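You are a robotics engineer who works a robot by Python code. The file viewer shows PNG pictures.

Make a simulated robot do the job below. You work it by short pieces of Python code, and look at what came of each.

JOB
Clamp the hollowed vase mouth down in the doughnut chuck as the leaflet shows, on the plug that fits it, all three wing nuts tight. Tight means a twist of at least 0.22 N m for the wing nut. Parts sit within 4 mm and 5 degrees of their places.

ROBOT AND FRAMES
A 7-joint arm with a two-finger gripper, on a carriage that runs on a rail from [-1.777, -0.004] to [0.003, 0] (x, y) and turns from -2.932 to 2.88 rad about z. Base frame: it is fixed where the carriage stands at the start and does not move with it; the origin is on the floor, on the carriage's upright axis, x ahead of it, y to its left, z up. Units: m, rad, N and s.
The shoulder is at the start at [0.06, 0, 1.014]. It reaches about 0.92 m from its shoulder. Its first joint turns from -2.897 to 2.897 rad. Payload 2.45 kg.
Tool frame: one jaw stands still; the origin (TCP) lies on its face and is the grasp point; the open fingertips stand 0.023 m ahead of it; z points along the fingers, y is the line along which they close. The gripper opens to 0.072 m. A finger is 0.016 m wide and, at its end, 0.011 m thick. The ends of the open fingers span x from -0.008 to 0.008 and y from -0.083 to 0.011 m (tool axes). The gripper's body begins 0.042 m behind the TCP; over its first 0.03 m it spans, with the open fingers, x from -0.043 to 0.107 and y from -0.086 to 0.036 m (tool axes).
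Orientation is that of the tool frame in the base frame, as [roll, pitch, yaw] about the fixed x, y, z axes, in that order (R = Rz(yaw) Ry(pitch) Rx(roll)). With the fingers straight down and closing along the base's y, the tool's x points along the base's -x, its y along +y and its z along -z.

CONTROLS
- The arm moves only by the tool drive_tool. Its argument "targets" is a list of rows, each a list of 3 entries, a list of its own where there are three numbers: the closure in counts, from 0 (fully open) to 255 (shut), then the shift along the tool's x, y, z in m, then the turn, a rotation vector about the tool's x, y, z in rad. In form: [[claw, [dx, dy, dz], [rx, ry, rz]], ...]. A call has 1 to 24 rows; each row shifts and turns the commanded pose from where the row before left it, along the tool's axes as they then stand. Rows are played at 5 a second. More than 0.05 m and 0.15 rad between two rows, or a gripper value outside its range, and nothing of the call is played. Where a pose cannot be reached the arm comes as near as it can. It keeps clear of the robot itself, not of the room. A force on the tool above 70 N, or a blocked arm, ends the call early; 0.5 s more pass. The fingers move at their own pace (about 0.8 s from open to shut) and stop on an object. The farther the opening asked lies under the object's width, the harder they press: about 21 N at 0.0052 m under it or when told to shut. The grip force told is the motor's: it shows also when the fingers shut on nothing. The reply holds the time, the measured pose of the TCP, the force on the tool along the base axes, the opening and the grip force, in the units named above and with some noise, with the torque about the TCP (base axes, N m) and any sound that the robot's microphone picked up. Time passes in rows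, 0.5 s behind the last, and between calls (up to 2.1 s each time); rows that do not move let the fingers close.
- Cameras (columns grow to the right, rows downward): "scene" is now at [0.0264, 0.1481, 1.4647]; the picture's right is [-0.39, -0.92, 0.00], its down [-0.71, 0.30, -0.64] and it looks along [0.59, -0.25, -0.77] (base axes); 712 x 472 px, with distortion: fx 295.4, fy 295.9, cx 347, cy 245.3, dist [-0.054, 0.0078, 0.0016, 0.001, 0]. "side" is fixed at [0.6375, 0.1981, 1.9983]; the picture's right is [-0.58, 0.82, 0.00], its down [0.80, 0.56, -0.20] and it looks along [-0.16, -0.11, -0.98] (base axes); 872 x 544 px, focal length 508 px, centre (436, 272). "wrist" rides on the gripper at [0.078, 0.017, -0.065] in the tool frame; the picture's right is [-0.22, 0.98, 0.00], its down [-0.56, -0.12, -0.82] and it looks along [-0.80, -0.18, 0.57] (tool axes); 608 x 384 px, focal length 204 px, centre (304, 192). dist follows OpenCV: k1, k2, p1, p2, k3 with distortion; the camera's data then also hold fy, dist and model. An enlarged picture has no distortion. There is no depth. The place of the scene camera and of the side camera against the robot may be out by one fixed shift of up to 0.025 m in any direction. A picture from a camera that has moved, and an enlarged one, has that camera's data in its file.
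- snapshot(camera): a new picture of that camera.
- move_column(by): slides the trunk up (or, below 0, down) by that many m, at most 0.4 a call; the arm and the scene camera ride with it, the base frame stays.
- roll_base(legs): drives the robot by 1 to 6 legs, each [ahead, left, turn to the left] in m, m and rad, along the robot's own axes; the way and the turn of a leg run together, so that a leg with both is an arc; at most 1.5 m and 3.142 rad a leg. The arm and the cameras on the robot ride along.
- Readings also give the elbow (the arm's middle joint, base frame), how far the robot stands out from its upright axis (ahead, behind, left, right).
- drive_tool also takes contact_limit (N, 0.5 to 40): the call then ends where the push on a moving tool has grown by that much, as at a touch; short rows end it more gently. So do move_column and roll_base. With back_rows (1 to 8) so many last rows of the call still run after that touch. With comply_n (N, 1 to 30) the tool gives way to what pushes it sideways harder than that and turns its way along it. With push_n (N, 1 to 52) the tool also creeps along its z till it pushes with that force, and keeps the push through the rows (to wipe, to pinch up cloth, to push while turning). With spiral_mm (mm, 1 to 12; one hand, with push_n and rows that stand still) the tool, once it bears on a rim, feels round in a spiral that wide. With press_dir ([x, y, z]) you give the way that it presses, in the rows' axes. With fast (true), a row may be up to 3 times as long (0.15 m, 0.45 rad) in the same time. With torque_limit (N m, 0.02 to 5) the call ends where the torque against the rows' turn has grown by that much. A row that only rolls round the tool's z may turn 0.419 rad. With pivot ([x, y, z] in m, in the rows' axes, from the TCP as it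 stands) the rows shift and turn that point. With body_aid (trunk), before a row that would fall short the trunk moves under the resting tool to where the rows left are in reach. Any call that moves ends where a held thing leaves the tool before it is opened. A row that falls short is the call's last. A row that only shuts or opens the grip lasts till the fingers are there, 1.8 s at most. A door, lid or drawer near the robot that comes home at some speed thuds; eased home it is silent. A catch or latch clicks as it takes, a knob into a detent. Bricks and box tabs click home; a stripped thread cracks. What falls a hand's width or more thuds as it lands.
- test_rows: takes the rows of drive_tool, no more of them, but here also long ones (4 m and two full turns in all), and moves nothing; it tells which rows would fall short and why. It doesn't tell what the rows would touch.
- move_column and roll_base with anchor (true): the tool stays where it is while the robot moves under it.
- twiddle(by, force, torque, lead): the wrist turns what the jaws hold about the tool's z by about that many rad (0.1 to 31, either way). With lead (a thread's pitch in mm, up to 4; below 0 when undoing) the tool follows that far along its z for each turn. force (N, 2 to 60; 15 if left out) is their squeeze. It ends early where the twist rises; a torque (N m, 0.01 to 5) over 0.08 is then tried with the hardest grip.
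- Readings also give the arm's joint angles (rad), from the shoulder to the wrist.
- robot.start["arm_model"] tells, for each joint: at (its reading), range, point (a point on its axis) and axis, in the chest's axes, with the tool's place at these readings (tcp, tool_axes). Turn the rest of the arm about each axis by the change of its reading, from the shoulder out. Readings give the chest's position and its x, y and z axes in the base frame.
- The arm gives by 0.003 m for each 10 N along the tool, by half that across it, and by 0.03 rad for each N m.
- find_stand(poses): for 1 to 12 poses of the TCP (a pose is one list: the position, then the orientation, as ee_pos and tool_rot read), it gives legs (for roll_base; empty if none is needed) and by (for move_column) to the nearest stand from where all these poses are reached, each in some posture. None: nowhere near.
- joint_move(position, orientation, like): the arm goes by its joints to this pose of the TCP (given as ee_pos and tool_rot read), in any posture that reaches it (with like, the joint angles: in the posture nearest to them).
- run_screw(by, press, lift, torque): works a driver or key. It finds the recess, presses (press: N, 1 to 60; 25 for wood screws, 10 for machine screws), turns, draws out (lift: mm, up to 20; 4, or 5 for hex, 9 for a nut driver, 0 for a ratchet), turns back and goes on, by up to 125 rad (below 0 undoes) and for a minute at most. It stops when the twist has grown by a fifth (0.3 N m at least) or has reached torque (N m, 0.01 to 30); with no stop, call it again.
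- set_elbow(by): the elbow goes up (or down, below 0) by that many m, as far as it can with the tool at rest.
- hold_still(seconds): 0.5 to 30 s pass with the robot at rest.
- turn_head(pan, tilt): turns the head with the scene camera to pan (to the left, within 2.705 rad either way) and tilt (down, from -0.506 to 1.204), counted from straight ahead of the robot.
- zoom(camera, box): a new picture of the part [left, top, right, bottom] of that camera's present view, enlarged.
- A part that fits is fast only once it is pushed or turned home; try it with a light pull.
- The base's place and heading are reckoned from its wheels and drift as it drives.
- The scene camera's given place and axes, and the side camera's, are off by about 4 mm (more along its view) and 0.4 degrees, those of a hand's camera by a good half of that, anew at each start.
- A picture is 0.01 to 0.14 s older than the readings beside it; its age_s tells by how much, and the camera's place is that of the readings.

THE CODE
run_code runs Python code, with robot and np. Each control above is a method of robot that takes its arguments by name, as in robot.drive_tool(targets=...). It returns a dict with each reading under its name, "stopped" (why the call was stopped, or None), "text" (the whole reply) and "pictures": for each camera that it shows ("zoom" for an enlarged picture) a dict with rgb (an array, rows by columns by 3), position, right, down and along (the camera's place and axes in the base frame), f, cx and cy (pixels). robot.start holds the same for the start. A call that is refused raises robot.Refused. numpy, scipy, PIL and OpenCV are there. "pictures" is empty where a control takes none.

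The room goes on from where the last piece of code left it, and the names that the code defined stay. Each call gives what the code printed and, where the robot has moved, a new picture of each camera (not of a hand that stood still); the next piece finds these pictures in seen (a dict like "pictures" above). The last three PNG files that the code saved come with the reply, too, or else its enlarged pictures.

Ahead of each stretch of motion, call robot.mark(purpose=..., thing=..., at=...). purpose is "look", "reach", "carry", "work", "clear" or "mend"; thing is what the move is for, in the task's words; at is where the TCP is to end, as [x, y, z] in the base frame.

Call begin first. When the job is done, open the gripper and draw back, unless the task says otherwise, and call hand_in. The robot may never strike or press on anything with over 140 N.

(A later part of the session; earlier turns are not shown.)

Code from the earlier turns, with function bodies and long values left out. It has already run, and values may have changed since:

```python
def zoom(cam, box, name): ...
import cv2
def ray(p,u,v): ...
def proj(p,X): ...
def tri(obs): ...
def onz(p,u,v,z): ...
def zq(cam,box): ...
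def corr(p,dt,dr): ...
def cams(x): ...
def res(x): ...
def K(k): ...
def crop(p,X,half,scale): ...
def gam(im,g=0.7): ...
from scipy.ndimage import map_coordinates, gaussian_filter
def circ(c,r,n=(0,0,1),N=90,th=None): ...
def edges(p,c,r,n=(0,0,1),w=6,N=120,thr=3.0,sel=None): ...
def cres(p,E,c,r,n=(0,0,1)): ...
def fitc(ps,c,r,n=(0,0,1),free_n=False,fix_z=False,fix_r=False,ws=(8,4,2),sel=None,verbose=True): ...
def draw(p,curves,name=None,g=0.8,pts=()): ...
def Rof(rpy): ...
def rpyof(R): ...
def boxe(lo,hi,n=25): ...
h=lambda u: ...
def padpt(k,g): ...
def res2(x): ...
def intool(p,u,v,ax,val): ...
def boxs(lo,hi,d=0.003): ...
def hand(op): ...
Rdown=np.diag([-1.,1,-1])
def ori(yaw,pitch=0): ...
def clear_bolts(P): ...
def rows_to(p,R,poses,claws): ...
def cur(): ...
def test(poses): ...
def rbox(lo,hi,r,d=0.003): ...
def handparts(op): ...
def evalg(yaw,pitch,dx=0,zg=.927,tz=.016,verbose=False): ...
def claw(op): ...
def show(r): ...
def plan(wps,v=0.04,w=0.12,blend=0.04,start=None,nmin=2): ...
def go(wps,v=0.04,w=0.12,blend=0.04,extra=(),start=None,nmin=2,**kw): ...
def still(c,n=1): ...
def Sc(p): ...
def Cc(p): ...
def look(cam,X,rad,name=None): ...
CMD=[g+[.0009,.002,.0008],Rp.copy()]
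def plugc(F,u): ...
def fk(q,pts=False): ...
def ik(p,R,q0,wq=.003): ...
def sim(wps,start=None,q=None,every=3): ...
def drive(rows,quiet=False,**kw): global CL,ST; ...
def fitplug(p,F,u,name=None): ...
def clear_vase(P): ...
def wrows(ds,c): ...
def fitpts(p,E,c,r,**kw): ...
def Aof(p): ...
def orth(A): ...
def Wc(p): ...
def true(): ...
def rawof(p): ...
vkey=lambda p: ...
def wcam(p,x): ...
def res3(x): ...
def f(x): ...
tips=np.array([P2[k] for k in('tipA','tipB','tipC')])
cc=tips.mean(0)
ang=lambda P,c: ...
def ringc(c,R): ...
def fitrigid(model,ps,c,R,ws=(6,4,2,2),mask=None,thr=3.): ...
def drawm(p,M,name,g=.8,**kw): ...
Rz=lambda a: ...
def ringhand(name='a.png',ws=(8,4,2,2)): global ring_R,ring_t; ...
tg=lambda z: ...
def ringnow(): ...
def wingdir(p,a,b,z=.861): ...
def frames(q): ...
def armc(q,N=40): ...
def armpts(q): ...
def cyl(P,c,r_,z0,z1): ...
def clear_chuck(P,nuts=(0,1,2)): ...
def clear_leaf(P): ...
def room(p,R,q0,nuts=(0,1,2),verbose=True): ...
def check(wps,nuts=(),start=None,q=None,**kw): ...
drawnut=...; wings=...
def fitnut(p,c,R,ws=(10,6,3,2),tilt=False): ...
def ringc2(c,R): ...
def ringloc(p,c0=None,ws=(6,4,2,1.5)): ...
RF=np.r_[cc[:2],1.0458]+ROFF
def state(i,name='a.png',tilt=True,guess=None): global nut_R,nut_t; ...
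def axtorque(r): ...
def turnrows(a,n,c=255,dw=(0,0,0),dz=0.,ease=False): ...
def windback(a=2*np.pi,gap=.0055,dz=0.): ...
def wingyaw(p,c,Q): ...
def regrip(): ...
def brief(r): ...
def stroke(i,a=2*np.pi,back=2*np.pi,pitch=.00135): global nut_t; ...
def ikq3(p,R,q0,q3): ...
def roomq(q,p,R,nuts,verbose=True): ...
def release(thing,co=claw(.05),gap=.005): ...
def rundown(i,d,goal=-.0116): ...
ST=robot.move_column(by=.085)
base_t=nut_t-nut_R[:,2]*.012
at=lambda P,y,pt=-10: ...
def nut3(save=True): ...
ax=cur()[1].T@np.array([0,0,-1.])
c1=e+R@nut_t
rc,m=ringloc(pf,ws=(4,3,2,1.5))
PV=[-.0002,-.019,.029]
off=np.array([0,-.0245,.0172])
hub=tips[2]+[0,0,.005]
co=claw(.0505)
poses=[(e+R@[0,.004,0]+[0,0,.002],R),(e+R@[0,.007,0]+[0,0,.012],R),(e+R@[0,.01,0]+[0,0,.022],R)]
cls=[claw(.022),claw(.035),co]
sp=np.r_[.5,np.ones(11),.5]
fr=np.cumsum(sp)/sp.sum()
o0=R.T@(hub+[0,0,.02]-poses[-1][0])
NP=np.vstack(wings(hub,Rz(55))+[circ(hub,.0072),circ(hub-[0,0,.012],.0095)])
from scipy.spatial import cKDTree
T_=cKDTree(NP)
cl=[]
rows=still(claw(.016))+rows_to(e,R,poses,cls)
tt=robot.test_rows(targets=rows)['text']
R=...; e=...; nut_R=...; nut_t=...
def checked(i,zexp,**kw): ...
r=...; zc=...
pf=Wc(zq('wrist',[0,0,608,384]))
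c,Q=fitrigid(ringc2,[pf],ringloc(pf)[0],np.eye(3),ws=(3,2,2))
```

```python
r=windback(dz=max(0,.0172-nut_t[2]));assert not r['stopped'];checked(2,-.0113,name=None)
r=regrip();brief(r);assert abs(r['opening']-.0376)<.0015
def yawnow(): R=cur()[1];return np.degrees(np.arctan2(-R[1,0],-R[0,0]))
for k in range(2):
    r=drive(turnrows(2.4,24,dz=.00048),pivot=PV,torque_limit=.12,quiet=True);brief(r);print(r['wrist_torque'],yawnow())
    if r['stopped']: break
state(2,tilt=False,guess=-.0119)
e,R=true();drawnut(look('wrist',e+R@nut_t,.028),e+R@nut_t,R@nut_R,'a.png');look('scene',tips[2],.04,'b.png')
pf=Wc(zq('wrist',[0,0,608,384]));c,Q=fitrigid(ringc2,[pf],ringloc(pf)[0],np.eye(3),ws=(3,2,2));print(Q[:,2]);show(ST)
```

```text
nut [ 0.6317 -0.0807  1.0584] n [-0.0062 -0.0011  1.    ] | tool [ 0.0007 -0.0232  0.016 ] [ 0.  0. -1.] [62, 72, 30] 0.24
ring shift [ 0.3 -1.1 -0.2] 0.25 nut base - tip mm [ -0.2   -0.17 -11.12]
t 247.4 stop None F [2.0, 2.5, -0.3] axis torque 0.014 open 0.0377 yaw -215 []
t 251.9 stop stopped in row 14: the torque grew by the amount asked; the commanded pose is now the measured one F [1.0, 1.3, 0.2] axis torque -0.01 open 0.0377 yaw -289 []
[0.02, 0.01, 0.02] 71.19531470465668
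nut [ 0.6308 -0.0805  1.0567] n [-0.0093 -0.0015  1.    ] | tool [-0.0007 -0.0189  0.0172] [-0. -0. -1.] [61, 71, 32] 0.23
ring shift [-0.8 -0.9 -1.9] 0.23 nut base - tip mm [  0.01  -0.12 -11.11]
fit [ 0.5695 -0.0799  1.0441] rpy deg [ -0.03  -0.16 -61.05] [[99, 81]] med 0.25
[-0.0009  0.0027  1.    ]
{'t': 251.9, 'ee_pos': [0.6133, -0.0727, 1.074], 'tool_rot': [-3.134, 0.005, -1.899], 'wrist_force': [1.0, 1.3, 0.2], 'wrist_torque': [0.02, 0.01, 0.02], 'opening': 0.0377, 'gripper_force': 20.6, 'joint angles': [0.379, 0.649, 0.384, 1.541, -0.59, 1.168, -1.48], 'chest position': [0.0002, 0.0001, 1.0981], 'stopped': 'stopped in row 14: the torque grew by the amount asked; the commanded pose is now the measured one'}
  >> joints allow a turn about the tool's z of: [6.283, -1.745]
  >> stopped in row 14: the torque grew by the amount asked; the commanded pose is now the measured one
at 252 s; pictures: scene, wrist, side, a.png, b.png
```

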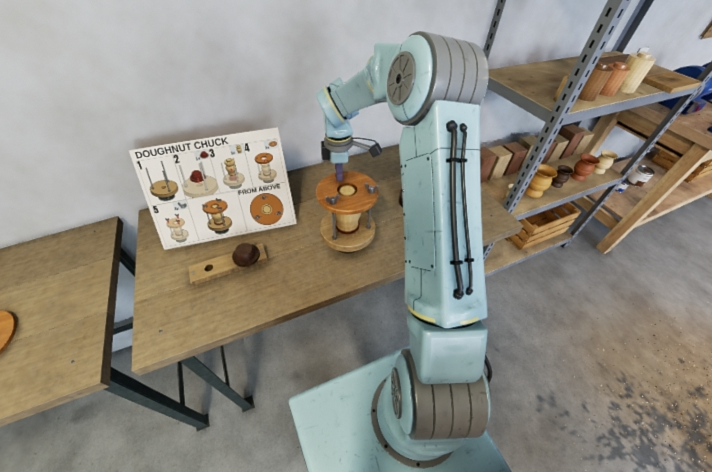

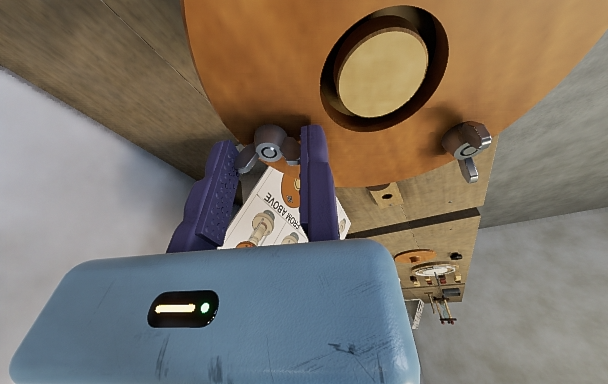

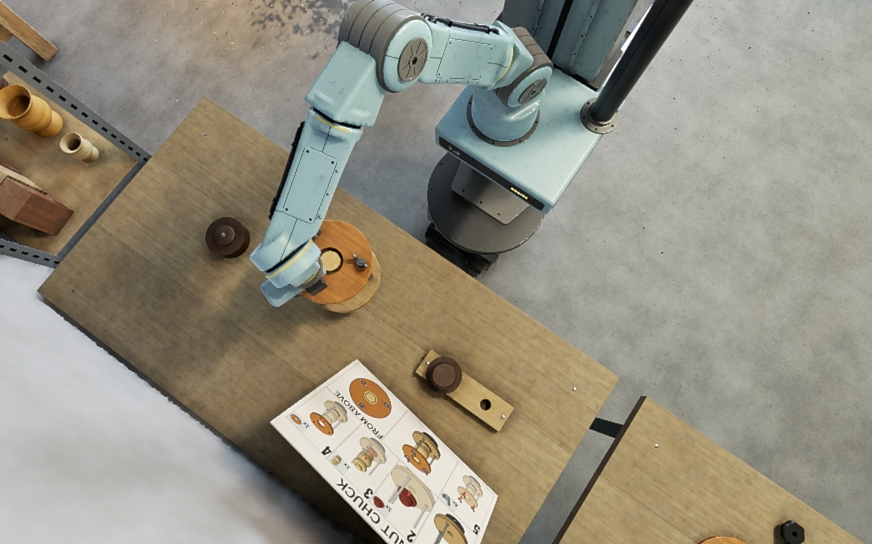

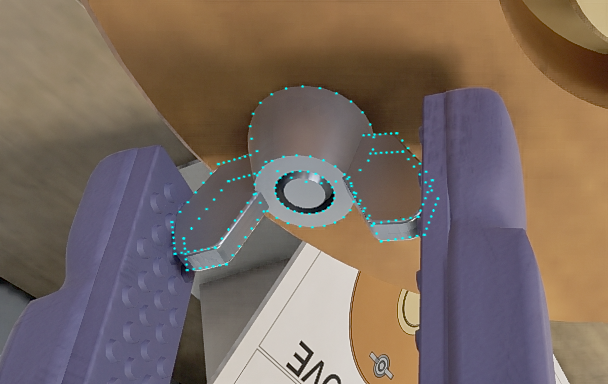

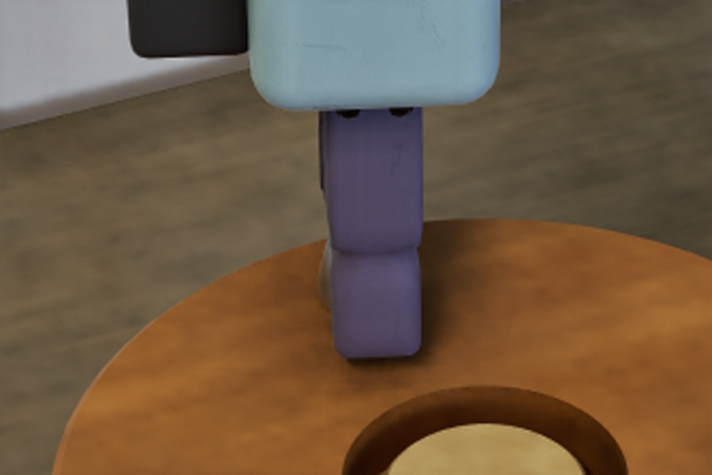

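```python
r=drive(turnrows(.3,6,dz=.00006)+still(255,2),pivot=PV,torque_limit=.3,quiet=True);brief(r);print(r['wrist_torque'],yawnow())
if not r['stopped'] and axtorque(r)<.07:
    r=drive(turnrows(1.5,20,dz=.0003)+still(255,2),pivot=PV,torque_limit=.25,quiet=True);brief(r);print(r['wrist_torque'],yawnow())
state(2,tilt=False,guess=-.0117)
e,R=true();drawnut(look('wrist',e+R@nut_t,.028),e+R@nut_t,R@nut_R,'a.png');look('scene',tips[2],.04,'b.png')
pf=Wc(zq('wrist',[0,0,608,384]));c,Q=fitrigid(ringc2,[pf],ringloc(pf)[0],np.eye(3),ws=(3,2,2));print(Q[:,2])
```

```text
t 253.5 stop None F [0.86, 0.07, -0.13] axis torque 0.009 open 0.0377 yaw -306 []
[-0.01, -0.02, 0.02] 54.35035552781047
t 258.0 stop None F [0.38, 3.12, 0.1] axis torque 0.044 open 0.0377 yaw -32 []
[0.0, 0.03, 0.02] -31.890409958682202
nut [ 0.6313 -0.0794  1.0586] n [-0.0085  0.0015  1.    ] | tool [-0.0007 -0.019   0.0172] [ 0.  0. -1.] [63, 70, 31] 0.21
ring shift [-0.5  0.2  0.8] 0.25 nut base - tip mm [  0.28  -0.14 -11.87]
fit [ 0.5697 -0.0786  1.0466] rpy deg [ -0.12  -0.22 -64.18] [[68, 54]] med 0.25
[0.0002 0.0043 1.    ]
at 258 s; pictures: scene, wrist, side, a.png, b.png
```

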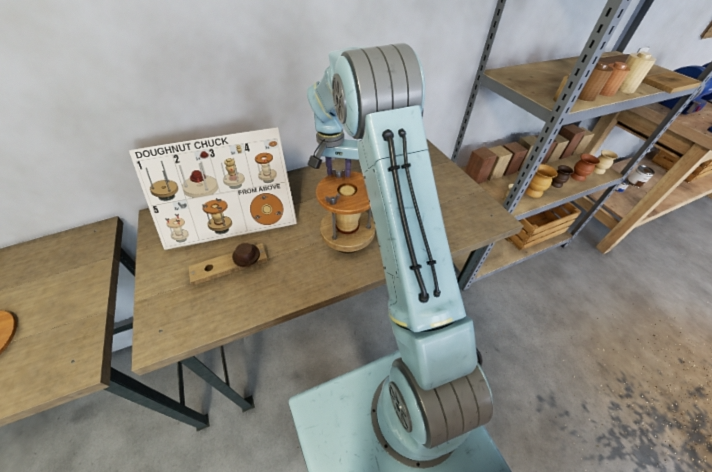

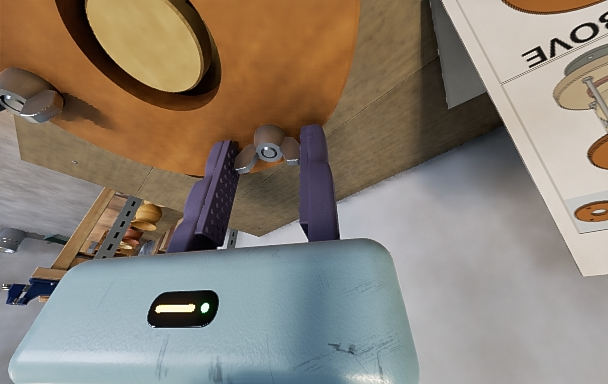

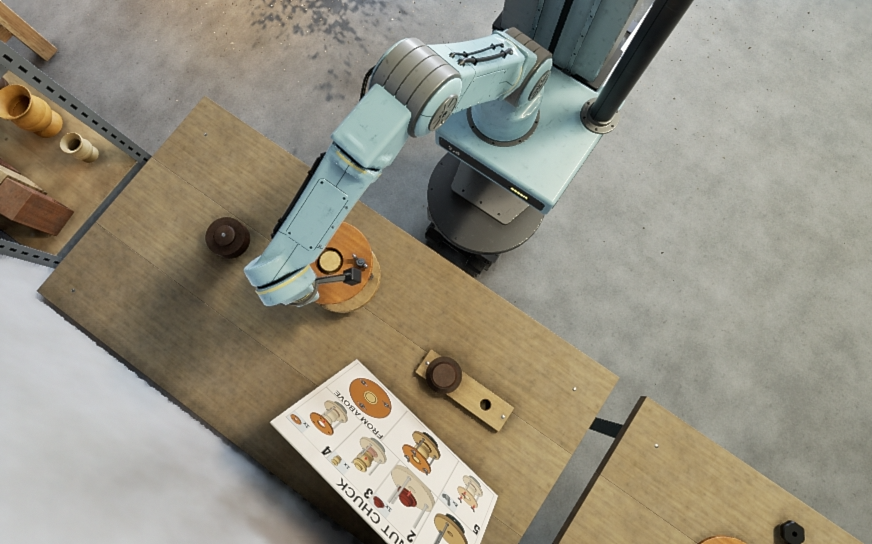

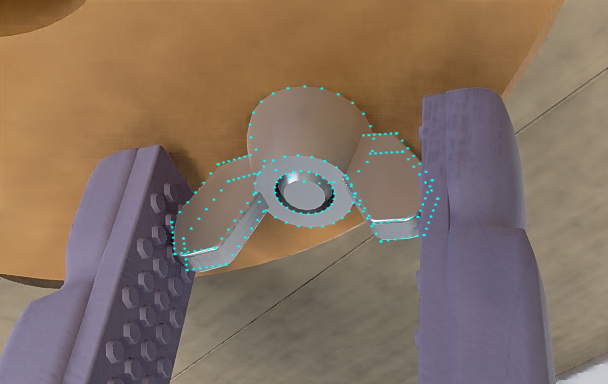

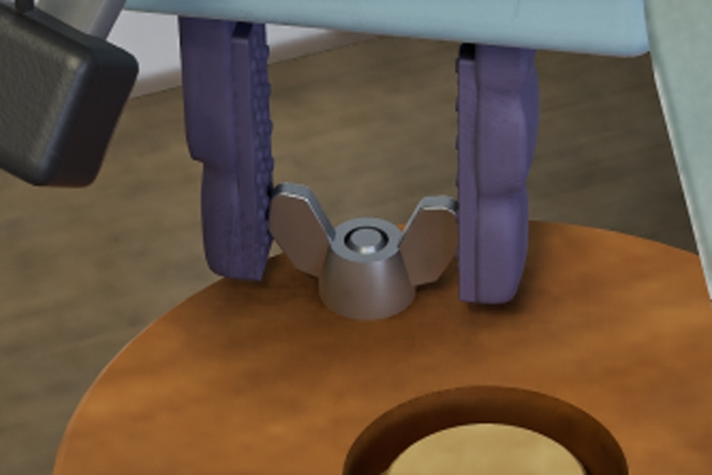

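```python
for k in range(2):
    r=drive(turnrows(1.5,22,dz=.0003)+still(255,2),pivot=PV,torque_limit=.25,quiet=True);brief(r);print(r['wrist_torque'],yawnow())
    if r['stopped'] or axtorque(r)>.12: break
state(2,tilt=False,guess=-.012)
e,R=true();drawnut(look('wrist',e+R@nut_t,.028),e+R@nut_t,R@nut_R,'a.png');look('scene',cc,.1,'b.png')
pf=Wc(zq('wrist',[0,0,608,384]));c,Q=fitrigid(ringc2,[pf],ringloc(pf)[0],np.eye(3),ws=(3,2,2));print(Q[:,2]);show(ST)
```

```text
t 262.5 stop stopped in row 17: the held thing left the tool; the commanded pose is now the measured one F [-12.8, 2.2, 2.4] axis torque -0.031 open 0.0161 yaw -95 []
[0.03, 0.28, -0.05] -95.0303589820989
nut [ 0.6318 -0.0785  1.0576] n [ 0.0194 -0.0099  0.9998] | tool [ 0.0003 -0.0084  0.0171] [ 0.  0. -1.] [60, 66, 19] 0.31
ring shift [-0.   1.2 -0.3] 0.25 nut base - tip mm [ -0.11  -0.15 -11.83]
fit [ 0.5701 -0.0778  1.0453] rpy deg [ 0.    0.35 24.81] [[119, 81]] med 0.24
[0.0056 0.0026 1.    ]
{'t': 262.5, 'ee_pos': [0.6422, -0.0798, 1.0753], 'tool_rot': [-3.119, -0.012, 1.483], 'wrist_force': [-12.8, 2.2, 2.4], 'wrist_torque': [0.03, 0.28, -0.05], 'opening': 0.0161, 'gripper_force': 20.4, 'joint angles': [-0.063, 0.726, -0.347, 1.386, -0.096, 1.295, 0.969], 'chest position': [-0.0017, 0.0002, 1.0981], 'stopped': 'stopped in row 17: the held thing left the tool; the commanded pose is now the measured one'}
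  >> joints allow a turn about the tool's z of: [3.491, -4.538]
  >> stopped in row 17: the held thing left the tool; the commanded pose is now the measured one
at 262 s; pictures: scene, wrist, side, a.png, b.png
```

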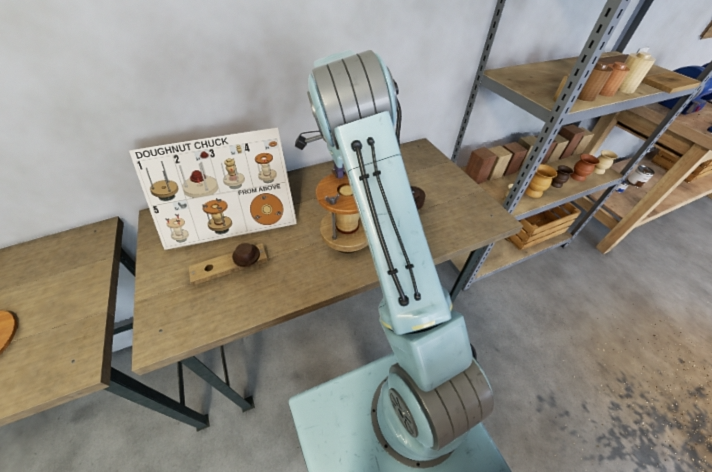

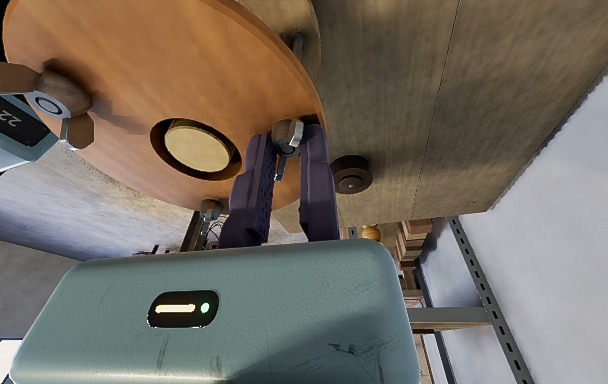

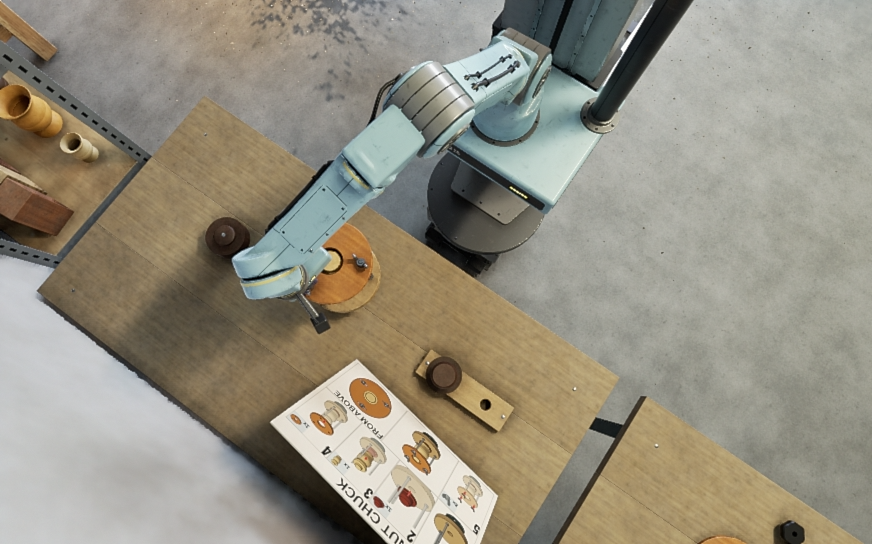

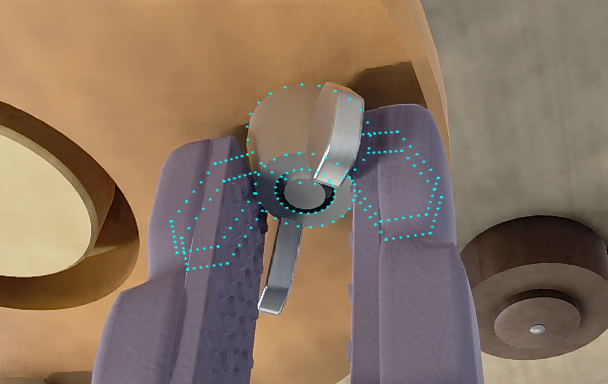

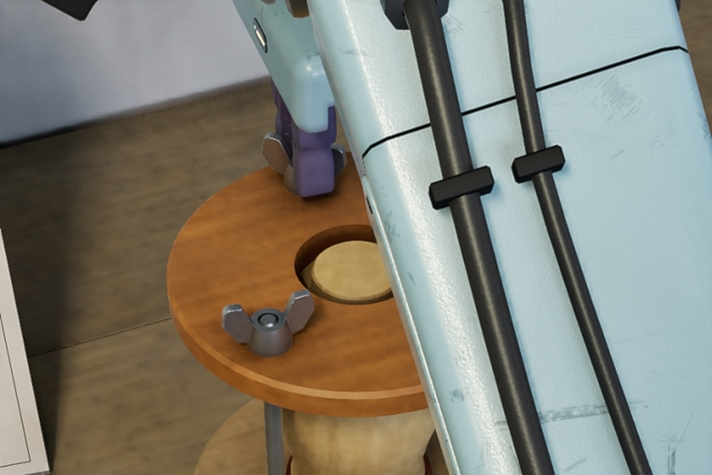

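```python
robot.mark(purpose='work',thing='third wing nut',at=[.640,-.0798,1.075])
r=drive(wrows([[-.0012,.0002,0],[-.0012,.0002,0]],255)+still(255,2))
def wingang(p,c,a0,span=40):
    im=cv2.GaussianBlur(p['rgb'].astype(np.float32),(0,0),1.2);G=np.sqrt((cv2.Sobel(im,cv2.CV_32F,1,0)**2+cv2.Sobel(im,cv2.CV_32F,0,1)**2).sum(-1));G=np.sqrt(G)
    As=np.arange(a0-span,a0+span,.5);sc=[]
    for a in As:
        uv=proj(p,np.vstack(wings(c,Rz(a))));sc.append(map_coordinates(G,[uv[:,1],uv[:,0]],order=1).mean())
    return As[int(np.argmax(sc))]
def nutview(i,a0,name='a.png',span=40,guess=-.0119):
    d=state(i,None,tilt=False,guess=guess);e,R=true();c=e+R@nut_t;p=look('wrist',c,.028);a=wingang(p,c,a0,span);drawnut(p,c,Rz(a),name);print('wings',a,'yaw',round(yawnow(),1));return a
aC=nutview(2,65)
```

```text
{'t': 263.3, 'ee_pos': [0.6419, -0.0798, 1.0754], 'tool_rot': [-3.126, -0.008, 1.482], 'wrist_force': [-6.3, 0.3, 2.5], 'mean force': [-6.17, 0.91, 2.3], 'wrist_torque': [0.0, 0.23, -0.05], 'opening': 0.0161, 'gripper_force': 20.6, 'joint angles': [-0.065, 0.721, -0.347, 1.393, -0.093, 1.283, 0.972], 'chest position': [-0.0001, 0.0005, 1.099], 'stopped': None}
  >> joints allow a turn about the tool's z of: [3.491, -4.538]
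  ee-cmd mm [ 2.1 -0.4  0.1] rot [-0.005 -0.007 -0.001]
nut [ 0.6326 -0.0796  1.0576] n [ 0.0157 -0.0105  0.9998] | tool [ 0.0002 -0.0083  0.0173] [ 0.  0. -1.] [56, 65, 24] 0.29
ring shift [ 0.8  0.2 -0.2] 0.26 nut base - tip mm [ -0.07  -0.21 -11.96]
wings 52.0 yaw -95.1
at 263 s; pictures: scene, wrist, side, a.png
```

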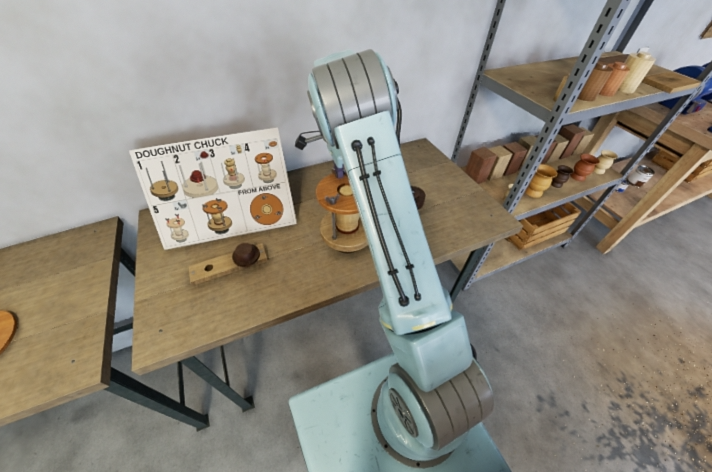

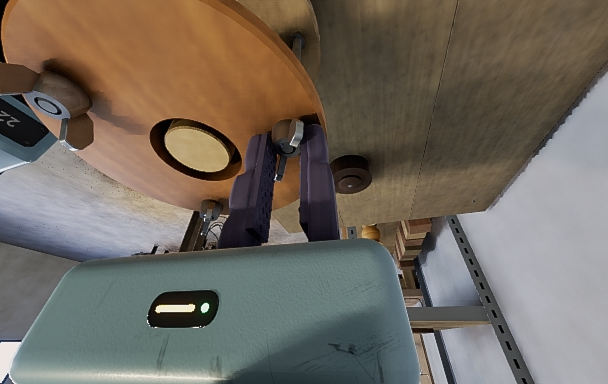

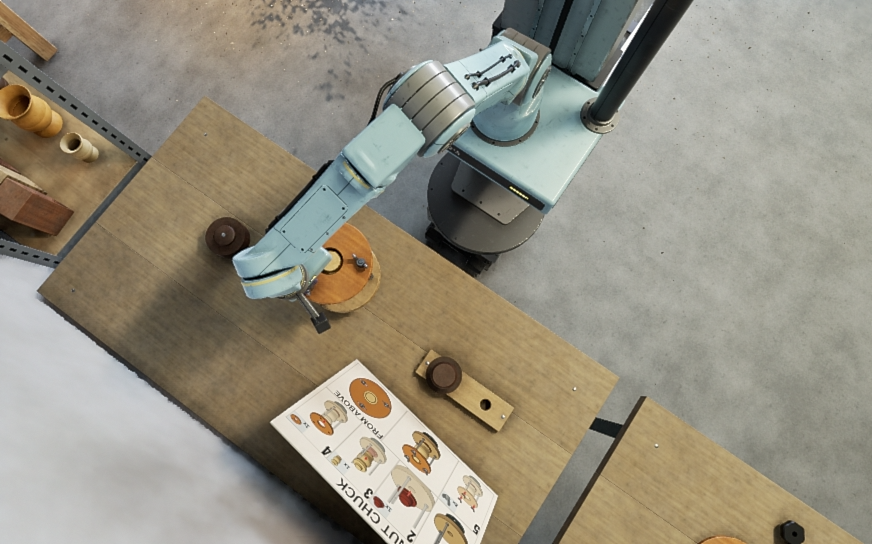

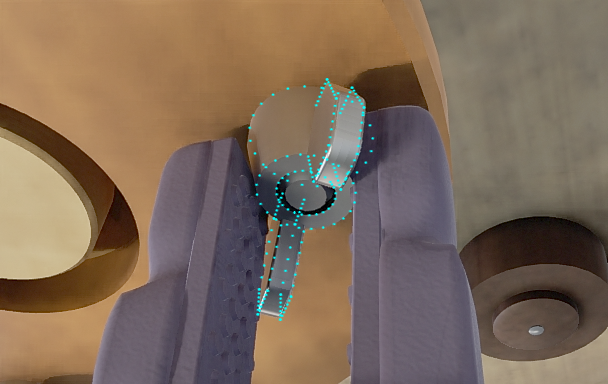

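```python
PV=[.0002,-.0081,.023]
CMD[:]=cur()
r=drive(wrows([[-.002,.0003,.0003]],255)+turnrows(.45,9,dz=.00005)+still(255,2),pivot=PV,torque_limit=.3,quiet=True);brief(r);print(r['wrist_torque'],r['tool_rot'])
aC=nutview(2,aC-13,span=22)
```

```text
t 266.6 stop None F [0.89, 0.85, 4.22] axis torque 0.15 open 0.0149 yaw -120 []
[0.01, -0.01, 0.14] [-3.126, -0.005, 1.042]
nut [ 0.6327 -0.0798  1.0566] n [ 0.0078 -0.0116  0.9999] | tool [-0.0001 -0.0076  0.0186] [-0.  0. -1.] [45, 66, 25] 0.27
ring shift [ 1.2  0.  -1.1] 0.23 nut base - tip mm [ -0.2   -0.27 -11.99]
wings 42.0 yaw -120.3
at 267 s; pictures: scene, wrist, side, a.png
```

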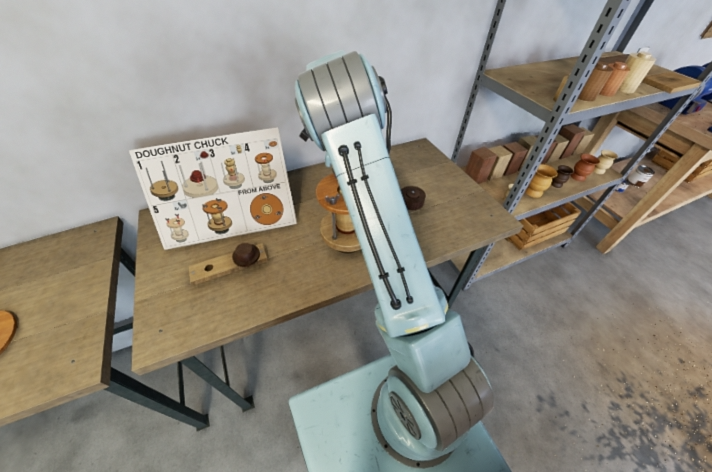

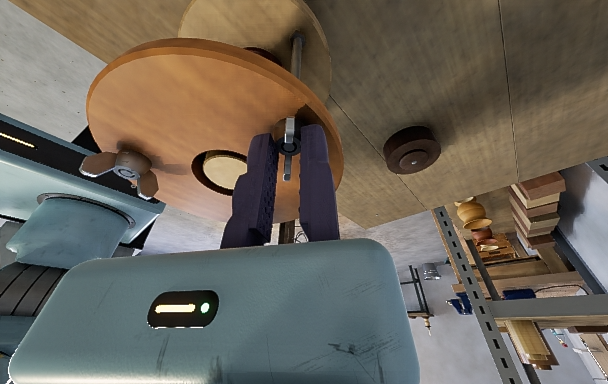

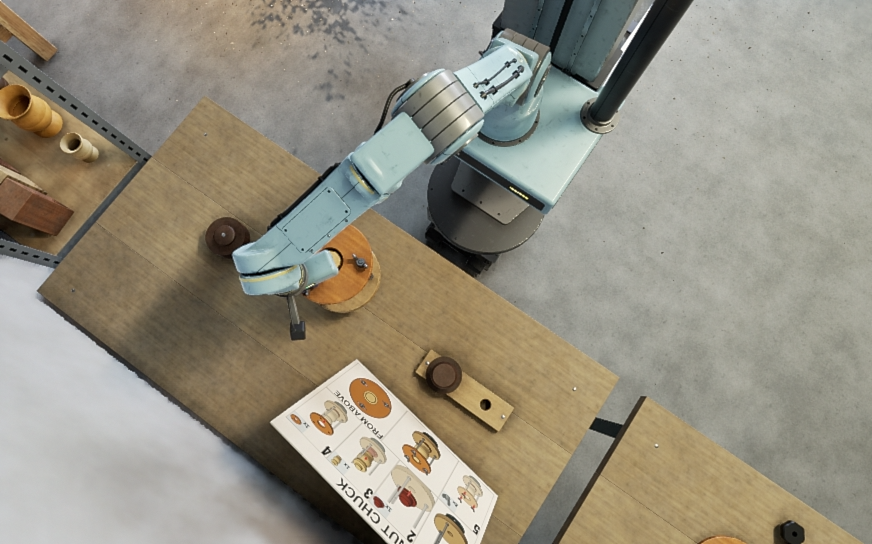

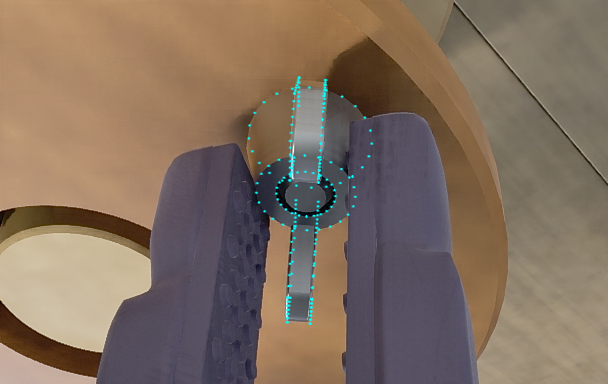

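```python
PV=[0,-.0076,.023]
r=drive(turnrows(.8,9)+still(255,2),pivot=PV,torque_limit=.25,quiet=True);brief(r)
aC=nutview(2,aC-5,span=15)
for k in range(5):
    if r['stopped'] or axtorque(r)>.29: break
    r=drive(turnrows(.1,3)+still(255,2),pivot=PV,torque_limit=.3,quiet=True);brief(r)
    aC=nutview(2,aC-3,span=10)
pf=Wc(zq('wrist',[0,0,608,384]));c,Q=fitrigid(ringc2,[pf],ringloc(pf)[0],np.eye(3),ws=(3,2,2));print(Q[:,2]);show(ST)
```

```text
t 268.9 stop None F [-1.38, -0.11, 6.22] axis torque 0.059 open 0.014 yaw -166 []
nut [ 0.6328 -0.0807  1.0563] n [ 0.0103 -0.0142  0.9998] | tool [-0.0005 -0.0073  0.0203] [-0.  0. -1.] [47, 72, 24] 0.27
ring shift [ 1.6 -0.9 -1.2] 0.25 nut base - tip mm [ -0.55  -0.16 -12.23]
wings 37.0 yaw -166.4
t 270.0 stop None F [-0.21, 0.64, 6.24] axis torque 0.139 open 0.0144 yaw -172 []
nut [ 0.6324 -0.0817  1.0569] n [ 0.0045 -0.0145  0.9999] | tool [-0.0005 -0.0074  0.0203] [ 0.  0. -1.] [48, 71, 24] 0.25
ring shift [ 1.  -1.8 -0.9] 0.24 nut base - tip mm [ -0.33  -0.25 -11.96]
wings 36.5 yaw -171.7
t 271.1 stop None F [-1.35, 0.25, 6.12] axis torque 0.18 open 0.0151 yaw -177 []
nut [ 0.6325 -0.0798  1.057 ] n [ 0.0103 -0.0101  0.9999] | tool [ 0.     -0.0075  0.0204] [-0. -0. -1.] [50, 72, 25] 0.24
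ring shift [ 1.2  0.  -0.6] 0.25 nut base - tip mm [ -0.49  -0.29 -12.15]
wings 34.5 yaw -177.4
t 272.2 stop None F [-2.47, -0.35, 5.73] axis torque 0.261 open 0.0151 yaw -183 []
nut [ 0.6326 -0.0791  1.0569] n [ 0.0088 -0.0095  0.9999] | tool [ 0.     -0.0076  0.0204] [ 0.  0. -1.] [52, 72, 25] 0.25
ring shift [ 1.3  0.8 -0.8] 0.25 nut base - tip mm [ -0.41  -0.34 -12.03]
wings 30.0 yaw 177.0
t 273.3 stop None F [-0.25, 0.5, 7.84] axis torque 0.288 open 0.0151 yaw -188 []
nut [ 0.6318 -0.0797  1.0567] n [ 0.0052 -0.0111  0.9999] | tool [-0.     -0.0076  0.0204] [-0.  0. -1.] [50, 72, 25] 0.25
ring shift [ 0.4  0.2 -1.1] 0.25 nut base - tip mm [ -0.31  -0.35 -11.92]
wings 25.5 yaw 171.5
t 274.4 stop None F [-0.66, -0.45, 8.23] axis torque 0.336 open 0.0151 yaw -194 []
nut [ 0.6314 -0.0801  1.0554] n [ 0.0037 -0.0098  0.9999] | tool [-0.     -0.0077  0.0204] [ 0.  0. -1.] [51, 72, 25] 0.25
ring shift [ 0.1 -0.3 -2.3] 0.25 nut base - tip mm [ -0.43  -0.25 -11.99]
wings 20.5 yaw 165.7
fit [ 0.5704 -0.0792  1.0436] rpy deg [ -0.04  -0.08 131.73] [[133, 56]] med 0.23
[ 0.0005 -0.0015  1.    ]
{'t': 274.4, 'ee_pos': [0.6315, -0.0862, 1.0788], 'tool_rot': [-3.133, 0.006, -0.25], 'wrist_force': [-1.6, -0.1, 8.5], 'mean force': [-0.66, -0.45, 8.23], 'wrist_torque': [-0.07, 0.08, 0.34], 'opening': 0.0151, 'gripper_force': 20.4, 'joint angles': [-0.325, 0.817, -0.846, 1.442, 0.243, 1.395, 2.377], 'chest position': [0.0, 0.0004, 1.099], 'stopped': None}
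  >> joints allow a turn about the tool's z of: [1.745, -6.283]
at 274 s; pictures: scene, wrist, side, a.png
```

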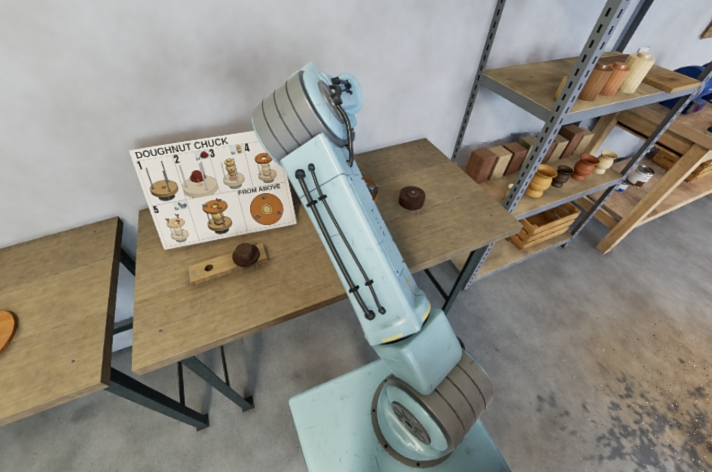

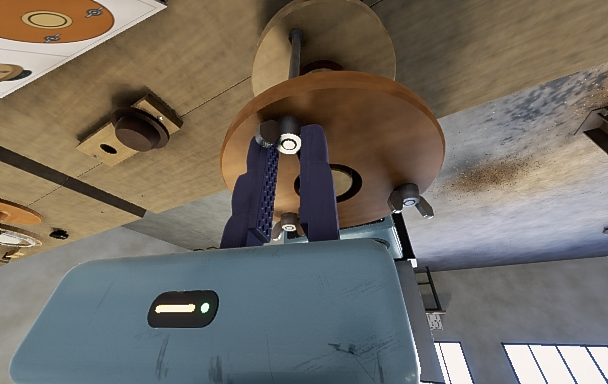

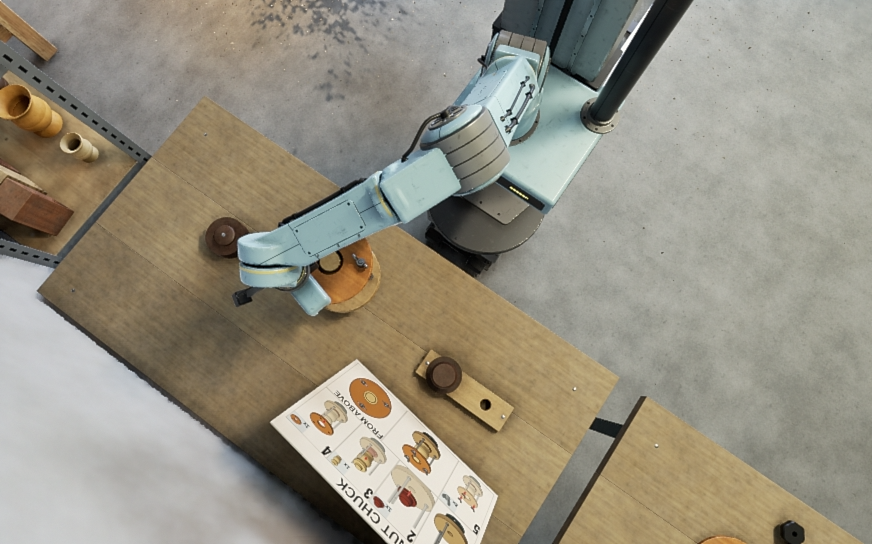

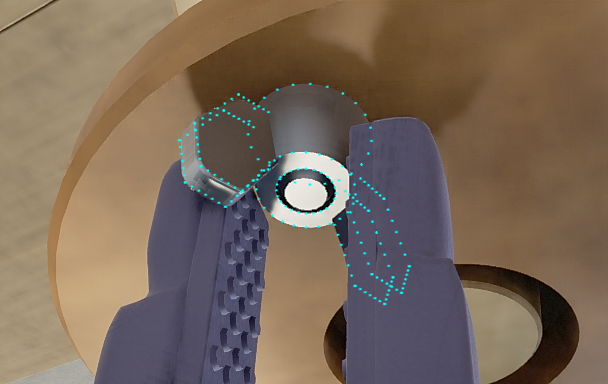

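```python
HT=np.array([0,-.0078,.0185]);HN={k:v for k,v in handparts(.025).items() if k!='link'}
def release_hub(thing):
    robot.mark(purpose='clear',thing=thing,at=(cur()[0]+[0,0,.03]).tolist());c=int(claw(.025))
    r=drive([[255,[0,0,-.0015],[0,0,-.012]]]+still(c)+[[c,[0,.003,-.002],[0,0,-.05]],[c,[0,.001,-.010],[0,0,-.05]],[c,[0,0,-.016],[0,0,-.05]]],pivot=PV,quiet=True);print(r['stopped'],r['wrist_force']);CMD[:]=cur()
def to_nut(i,wing,thing,y0):
    y1=wing-28;hub=tips[i]+[0,0,.0003];co=claw(.025);e,R=CMD;o=HT-[0,.004,0]
    c0=e+R@o
    ys=np.linspace(y0,y1,4)
    wps=[(c0+(hub+[0,0,.032]-c0)*f_+[0,0,.005*(f_<1)]-ori(y)@o,ori(y),co) for f_,y in zip((1/3,2/3,1),ys[1:])]+[(hub+[0,0,.017]-ori(y1)@o,ori(y1),co)]
    cl=check(wps,v=.025,w=.33,blend=.01);assert min(cl[:-3])>=8
    robot.mark(purpose='reach',thing=thing,at=(hub-ori(y1)@HT).tolist())
    return go(wps,v=.025,w=.33,blend=.01,start=CMD,fast=True)
release_hub('third wing nut')
r=to_nut(0,45.1,'first wing nut',yawnow()-360 if yawnow()>90 else yawnow())
aA=nutview(0,45,span=12,guess=-.0116);print(nut_t)
p=look('side',tips[2],.03);aC2=wingang(p,tips[2],aC,15);drawnut(p,tips[2],Rz(aC2),'b.png');print('C wings',aC2)
```

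```text
None [0.0, 0.3, 0.6]
13 [24, 26, 28, 32, 35, 39, 34, 31, 29, 29, 29, 23, 14] [ 0.38  0.46  0.17  1.78 -0.38  1.06 -0.75]
{'t': 279.2, 'ee_pos': [0.5344, -0.1232, 1.0938], 'tool_rot': [3.136, -0.001, -2.844], 'wrist_force': [0.4, 1.0, -1.1], 'wrist_torque': [-0.03, 0.05, 0.0], 'opening': 0.0249, 'gripper_force': 0.2, 'joint angles': [0.312, 0.457, 0.08, 1.782, -0.326, 1.063, -0.801], 'chest position': [-0.0, 0.0002, 1.0968], 'stopped': None}
  >> joints allow a turn about the tool's z of: [5.934, -2.793]
  ee-cmd mm [-1.  -1.   0.4] rot [ 0.005  0.003 -0.001]
nut [ 0.5383 -0.1328  1.056 ] n [ 0.0038 -0.0047  1.    ] | tool [-0.0017 -0.0113  0.0353] [ 0.  0. -1.] [61, 71, 27] 0.24
ring shift [-0.4  0.5 -2.2] 0.24 nut base - tip mm [ -0.31   0.17 -11.38]
wings 46.0 yaw 17.1
[-0.0017 -0.0113  0.0353]
C wings 21.5
at 279 s; pictures: scene, wrist, side, a.png, b.png
```

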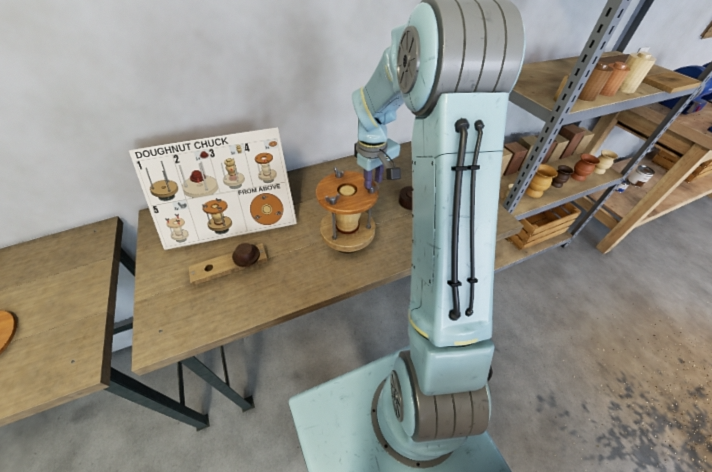

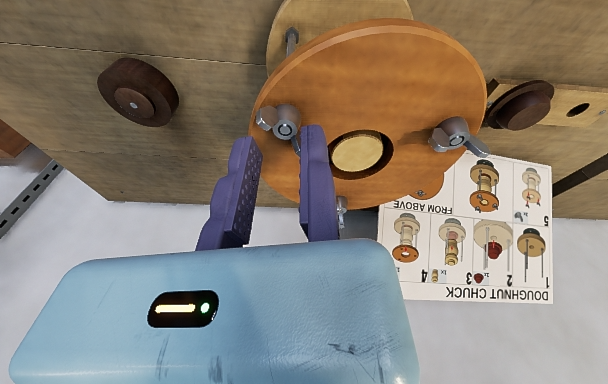

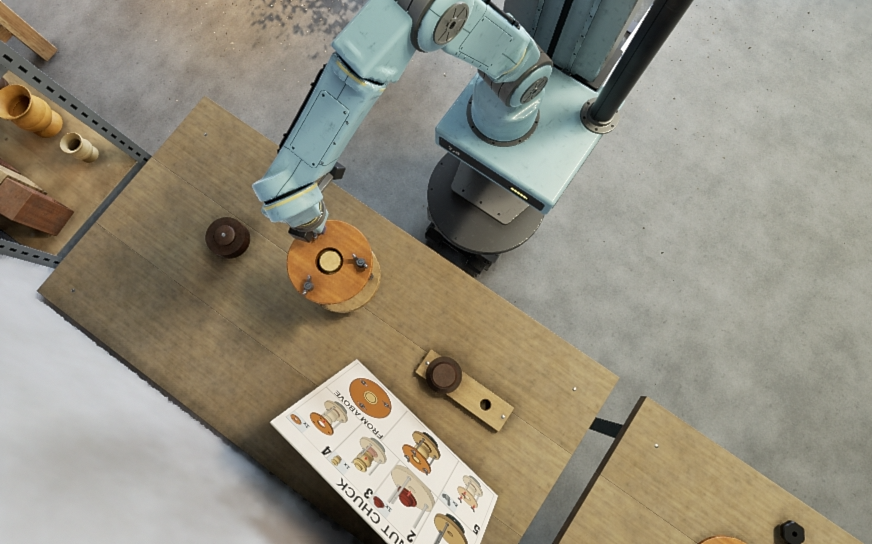

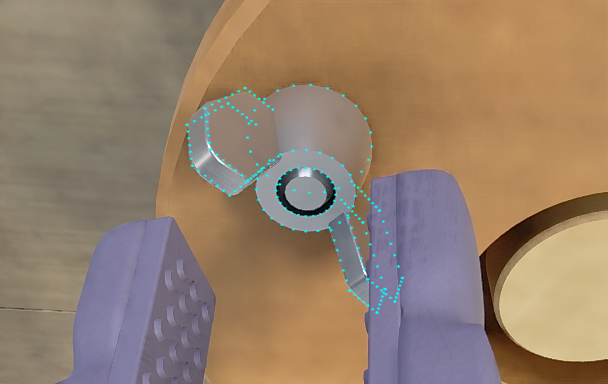

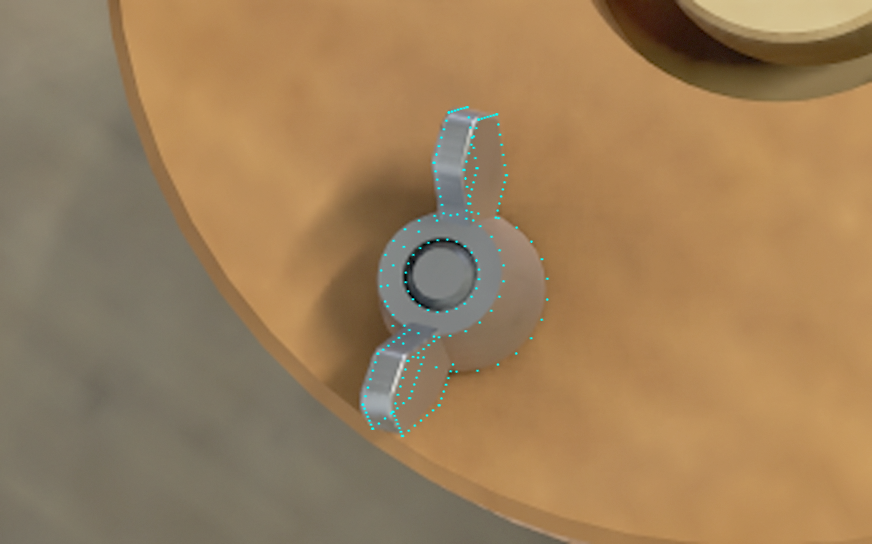

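```python
def tighten(i,a0,thing,guess):
    global PV
    c=int(claw(.025));D=nut_t-(HT-[0,.004,0])
    r=drive([[c,(D*f_).tolist(),[0,0,0]] for f_ in(.3,.45,.25)],quiet=True)
    state(i,None,tilt=False,guess=guess);D=nut_t-HT;assert abs(D[0])<.003 and abs(D[1]+.004)<.0025 and abs(D[2])<.003,D
    r=drive([[int(claw(.019)),[.7*D[0],D[1]+.0002,.7*D[2]],[0,0,0]]]+still(255),quiet=True);brief(r);assert .0135<r['opening']<.018
    PV=[0,-r['opening']/2,.023];y0=yawnow()
    robot.mark(purpose='work',thing=thing,at=cur()[0].tolist())
    for k in range(2):
        r=drive(turnrows(2.1,24,dz=.0003),pivot=PV,torque_limit=.22,quiet=True);brief(r)
        if r['stopped'] or axtorque(r)>.15: break
    else: return nutview(i,a0+yawnow()-y0+5,span=15)
    for k in range(5):
        r=drive(turnrows(.08,2)+still(255,2),pivot=PV,quiet=True);brief(r)
        a=nutview(i,a0+yawnow()-y0+5,span=12)
        if r['stopped'] or axtorque(r)>.305 or axtorque(r)<.08: break
    return a
aA=tighten(0,aA,'first wing nut',-.0115);show(ST)
```

```text
nut [ 0.5387 -0.1343  1.0568] n [ 0.0036 -0.0032  1.    ] | tool [-0.0005 -0.0119  0.019 ] [-0.  0. -1.] [59, 72, 27] 0.25
ring shift [ 0.2 -1.  -1.6] 0.25 nut base - tip mm [ -0.38   0.14 -11.25]
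t 280.8 stop None F [-0.5, 0.2, -0.5] axis torque 0.023 open 0.0151 yaw -343 []
t 285.4 stop stopped in row 11: the torque grew by the amount asked; the commanded pose is now the measured one F [-0.8, -0.1, 0.6] axis torque 0.025 open 0.0151 yaw -31 []
t 286.2 stop None F [-3.37, -0.92, 2.59] axis torque 0.306 open 0.0151 yaw -35 []
nut [ 0.5391 -0.1337  1.0557] n [ 0.0085 -0.0031  1.    ] | tool [ 0.0001 -0.0079  0.0194] [-0.  0. -1.] [50, 72, 25] 0.29
ring shift [ 0.3 -0.3 -2.5] 0.24 nut base - tip mm [ -0.25   0.06 -11.39]
wings -0.19141044010402553 yaw -34.8
{'t': 286.2, 'ee_pos': [0.544, -0.1261, 1.0776], 'tool_rot': [-3.14, -0.009, 2.535], 'wrist_force': [-3.5, -1.0, 2.7], 'mean force': [-3.37, -0.92, 2.59], 'wrist_torque': [-0.08, 0.05, 0.29], 'opening': 0.0151, 'gripper_force': 20.8, 'joint angles': [0.147, 0.504, -0.152, 1.761, -0.185, 1.044, -0.01], 'chest position': [-0.0, -0.0007, 1.0966], 'stopped': None}
  >> joints allow a turn about the tool's z of: [4.887, -3.665]
at 286 s; pictures: scene, wrist, side, a.png
```

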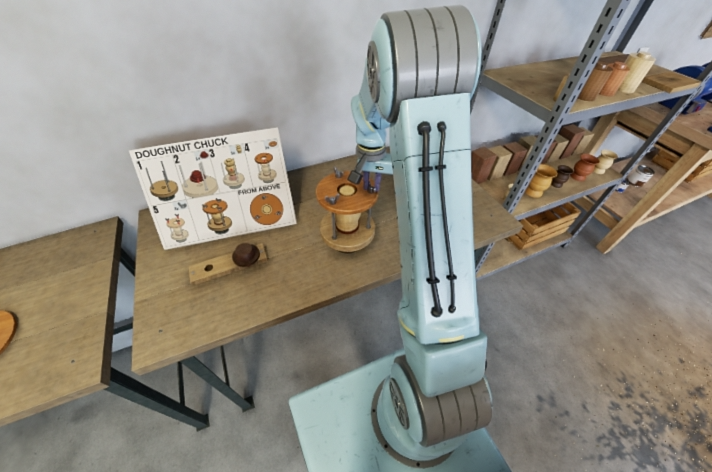

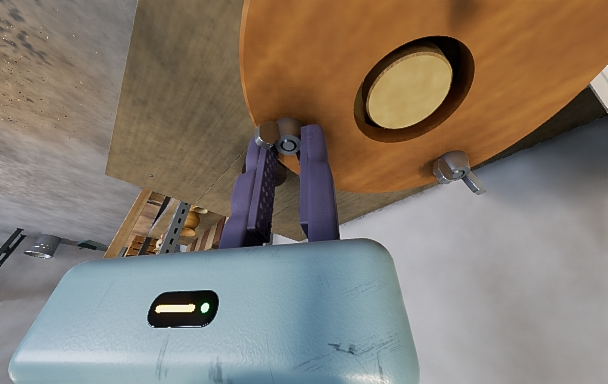

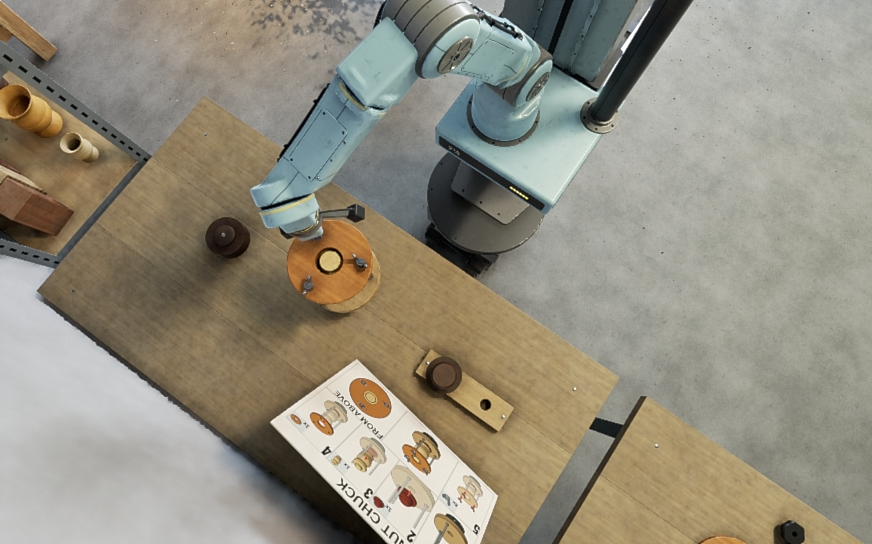

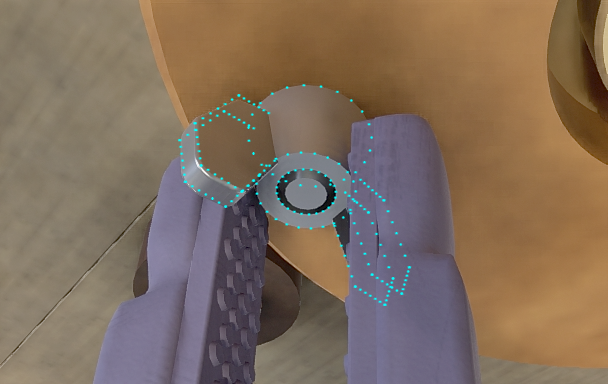

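```python
r=drive(turnrows(.05,1)+still(255,2),pivot=PV,quiet=True);brief(r)
aA=nutview(0,aA-3,span=8,guess=-.0115)
release_hub('first wing nut')
r=to_nut(1,83.4,'second wing nut',yawnow())
aB=nutview(1,83.4,span=12,guess=-.0114);print(nut_t)
```

```text
t 286.9 stop None F [-3.25, -1.84, 0.3] axis torque 0.34 open 0.0156 yaw -38 []
nut [ 0.5395 -0.1327  1.0572] n [ 0.0098 -0.0032  0.9999] | tool [ 0.0002 -0.0079  0.0193] [-0.  0. -1.] [50, 72, 25] 0.25
ring shift [ 1.1  0.5 -1.2] 0.24 nut base - tip mm [ -0.67   0.31 -11.25]
wings -2.6914104401040255 yaw -37.8
None [-0.4, -0.3, 0.1]
7 [27, 29, 37, 32, 29, 23, 14] [ 0.14  0.41  0.13  1.86 -0.34  1.02 -1.22]
{'t': 290.4, 'ee_pos': [0.5288, -0.0167, 1.0939], 'tool_rot': [3.141, 0.0, -2.176], 'wrist_force': [0.1, 0.9, 0.1], 'wrist_torque': [0.03, -0.03, -0.01], 'opening': 0.0255, 'gripper_force': 0.1, 'joint angles': [0.211, 0.421, 0.229, 1.859, -0.394, 1.025, -1.166], 'chest position': [0.0004, -0.0005, 1.0966], 'stopped': None}
  >> joints allow a turn about the tool's z of: [6.283, -2.269]
  ee-cmd mm [0.1 2.6 0.5] rot [ 0.     0.    -0.001]
nut [ 0.5381 -0.0257  1.0563] n [-0.0001 -0.0006  1.    ] | tool [ 0.0011 -0.013   0.0361] [ 0. -0. -1.] [60, 71, 27] 0.24
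ring shift [-0.  0. -2.] 0.24 nut base - tip mm [ -0.24   0.27 -11.33]
wings 84.4 yaw 55.3
[ 0.0011 -0.013   0.0361]
at 290 s; pictures: scene, wrist, side, a.png
```

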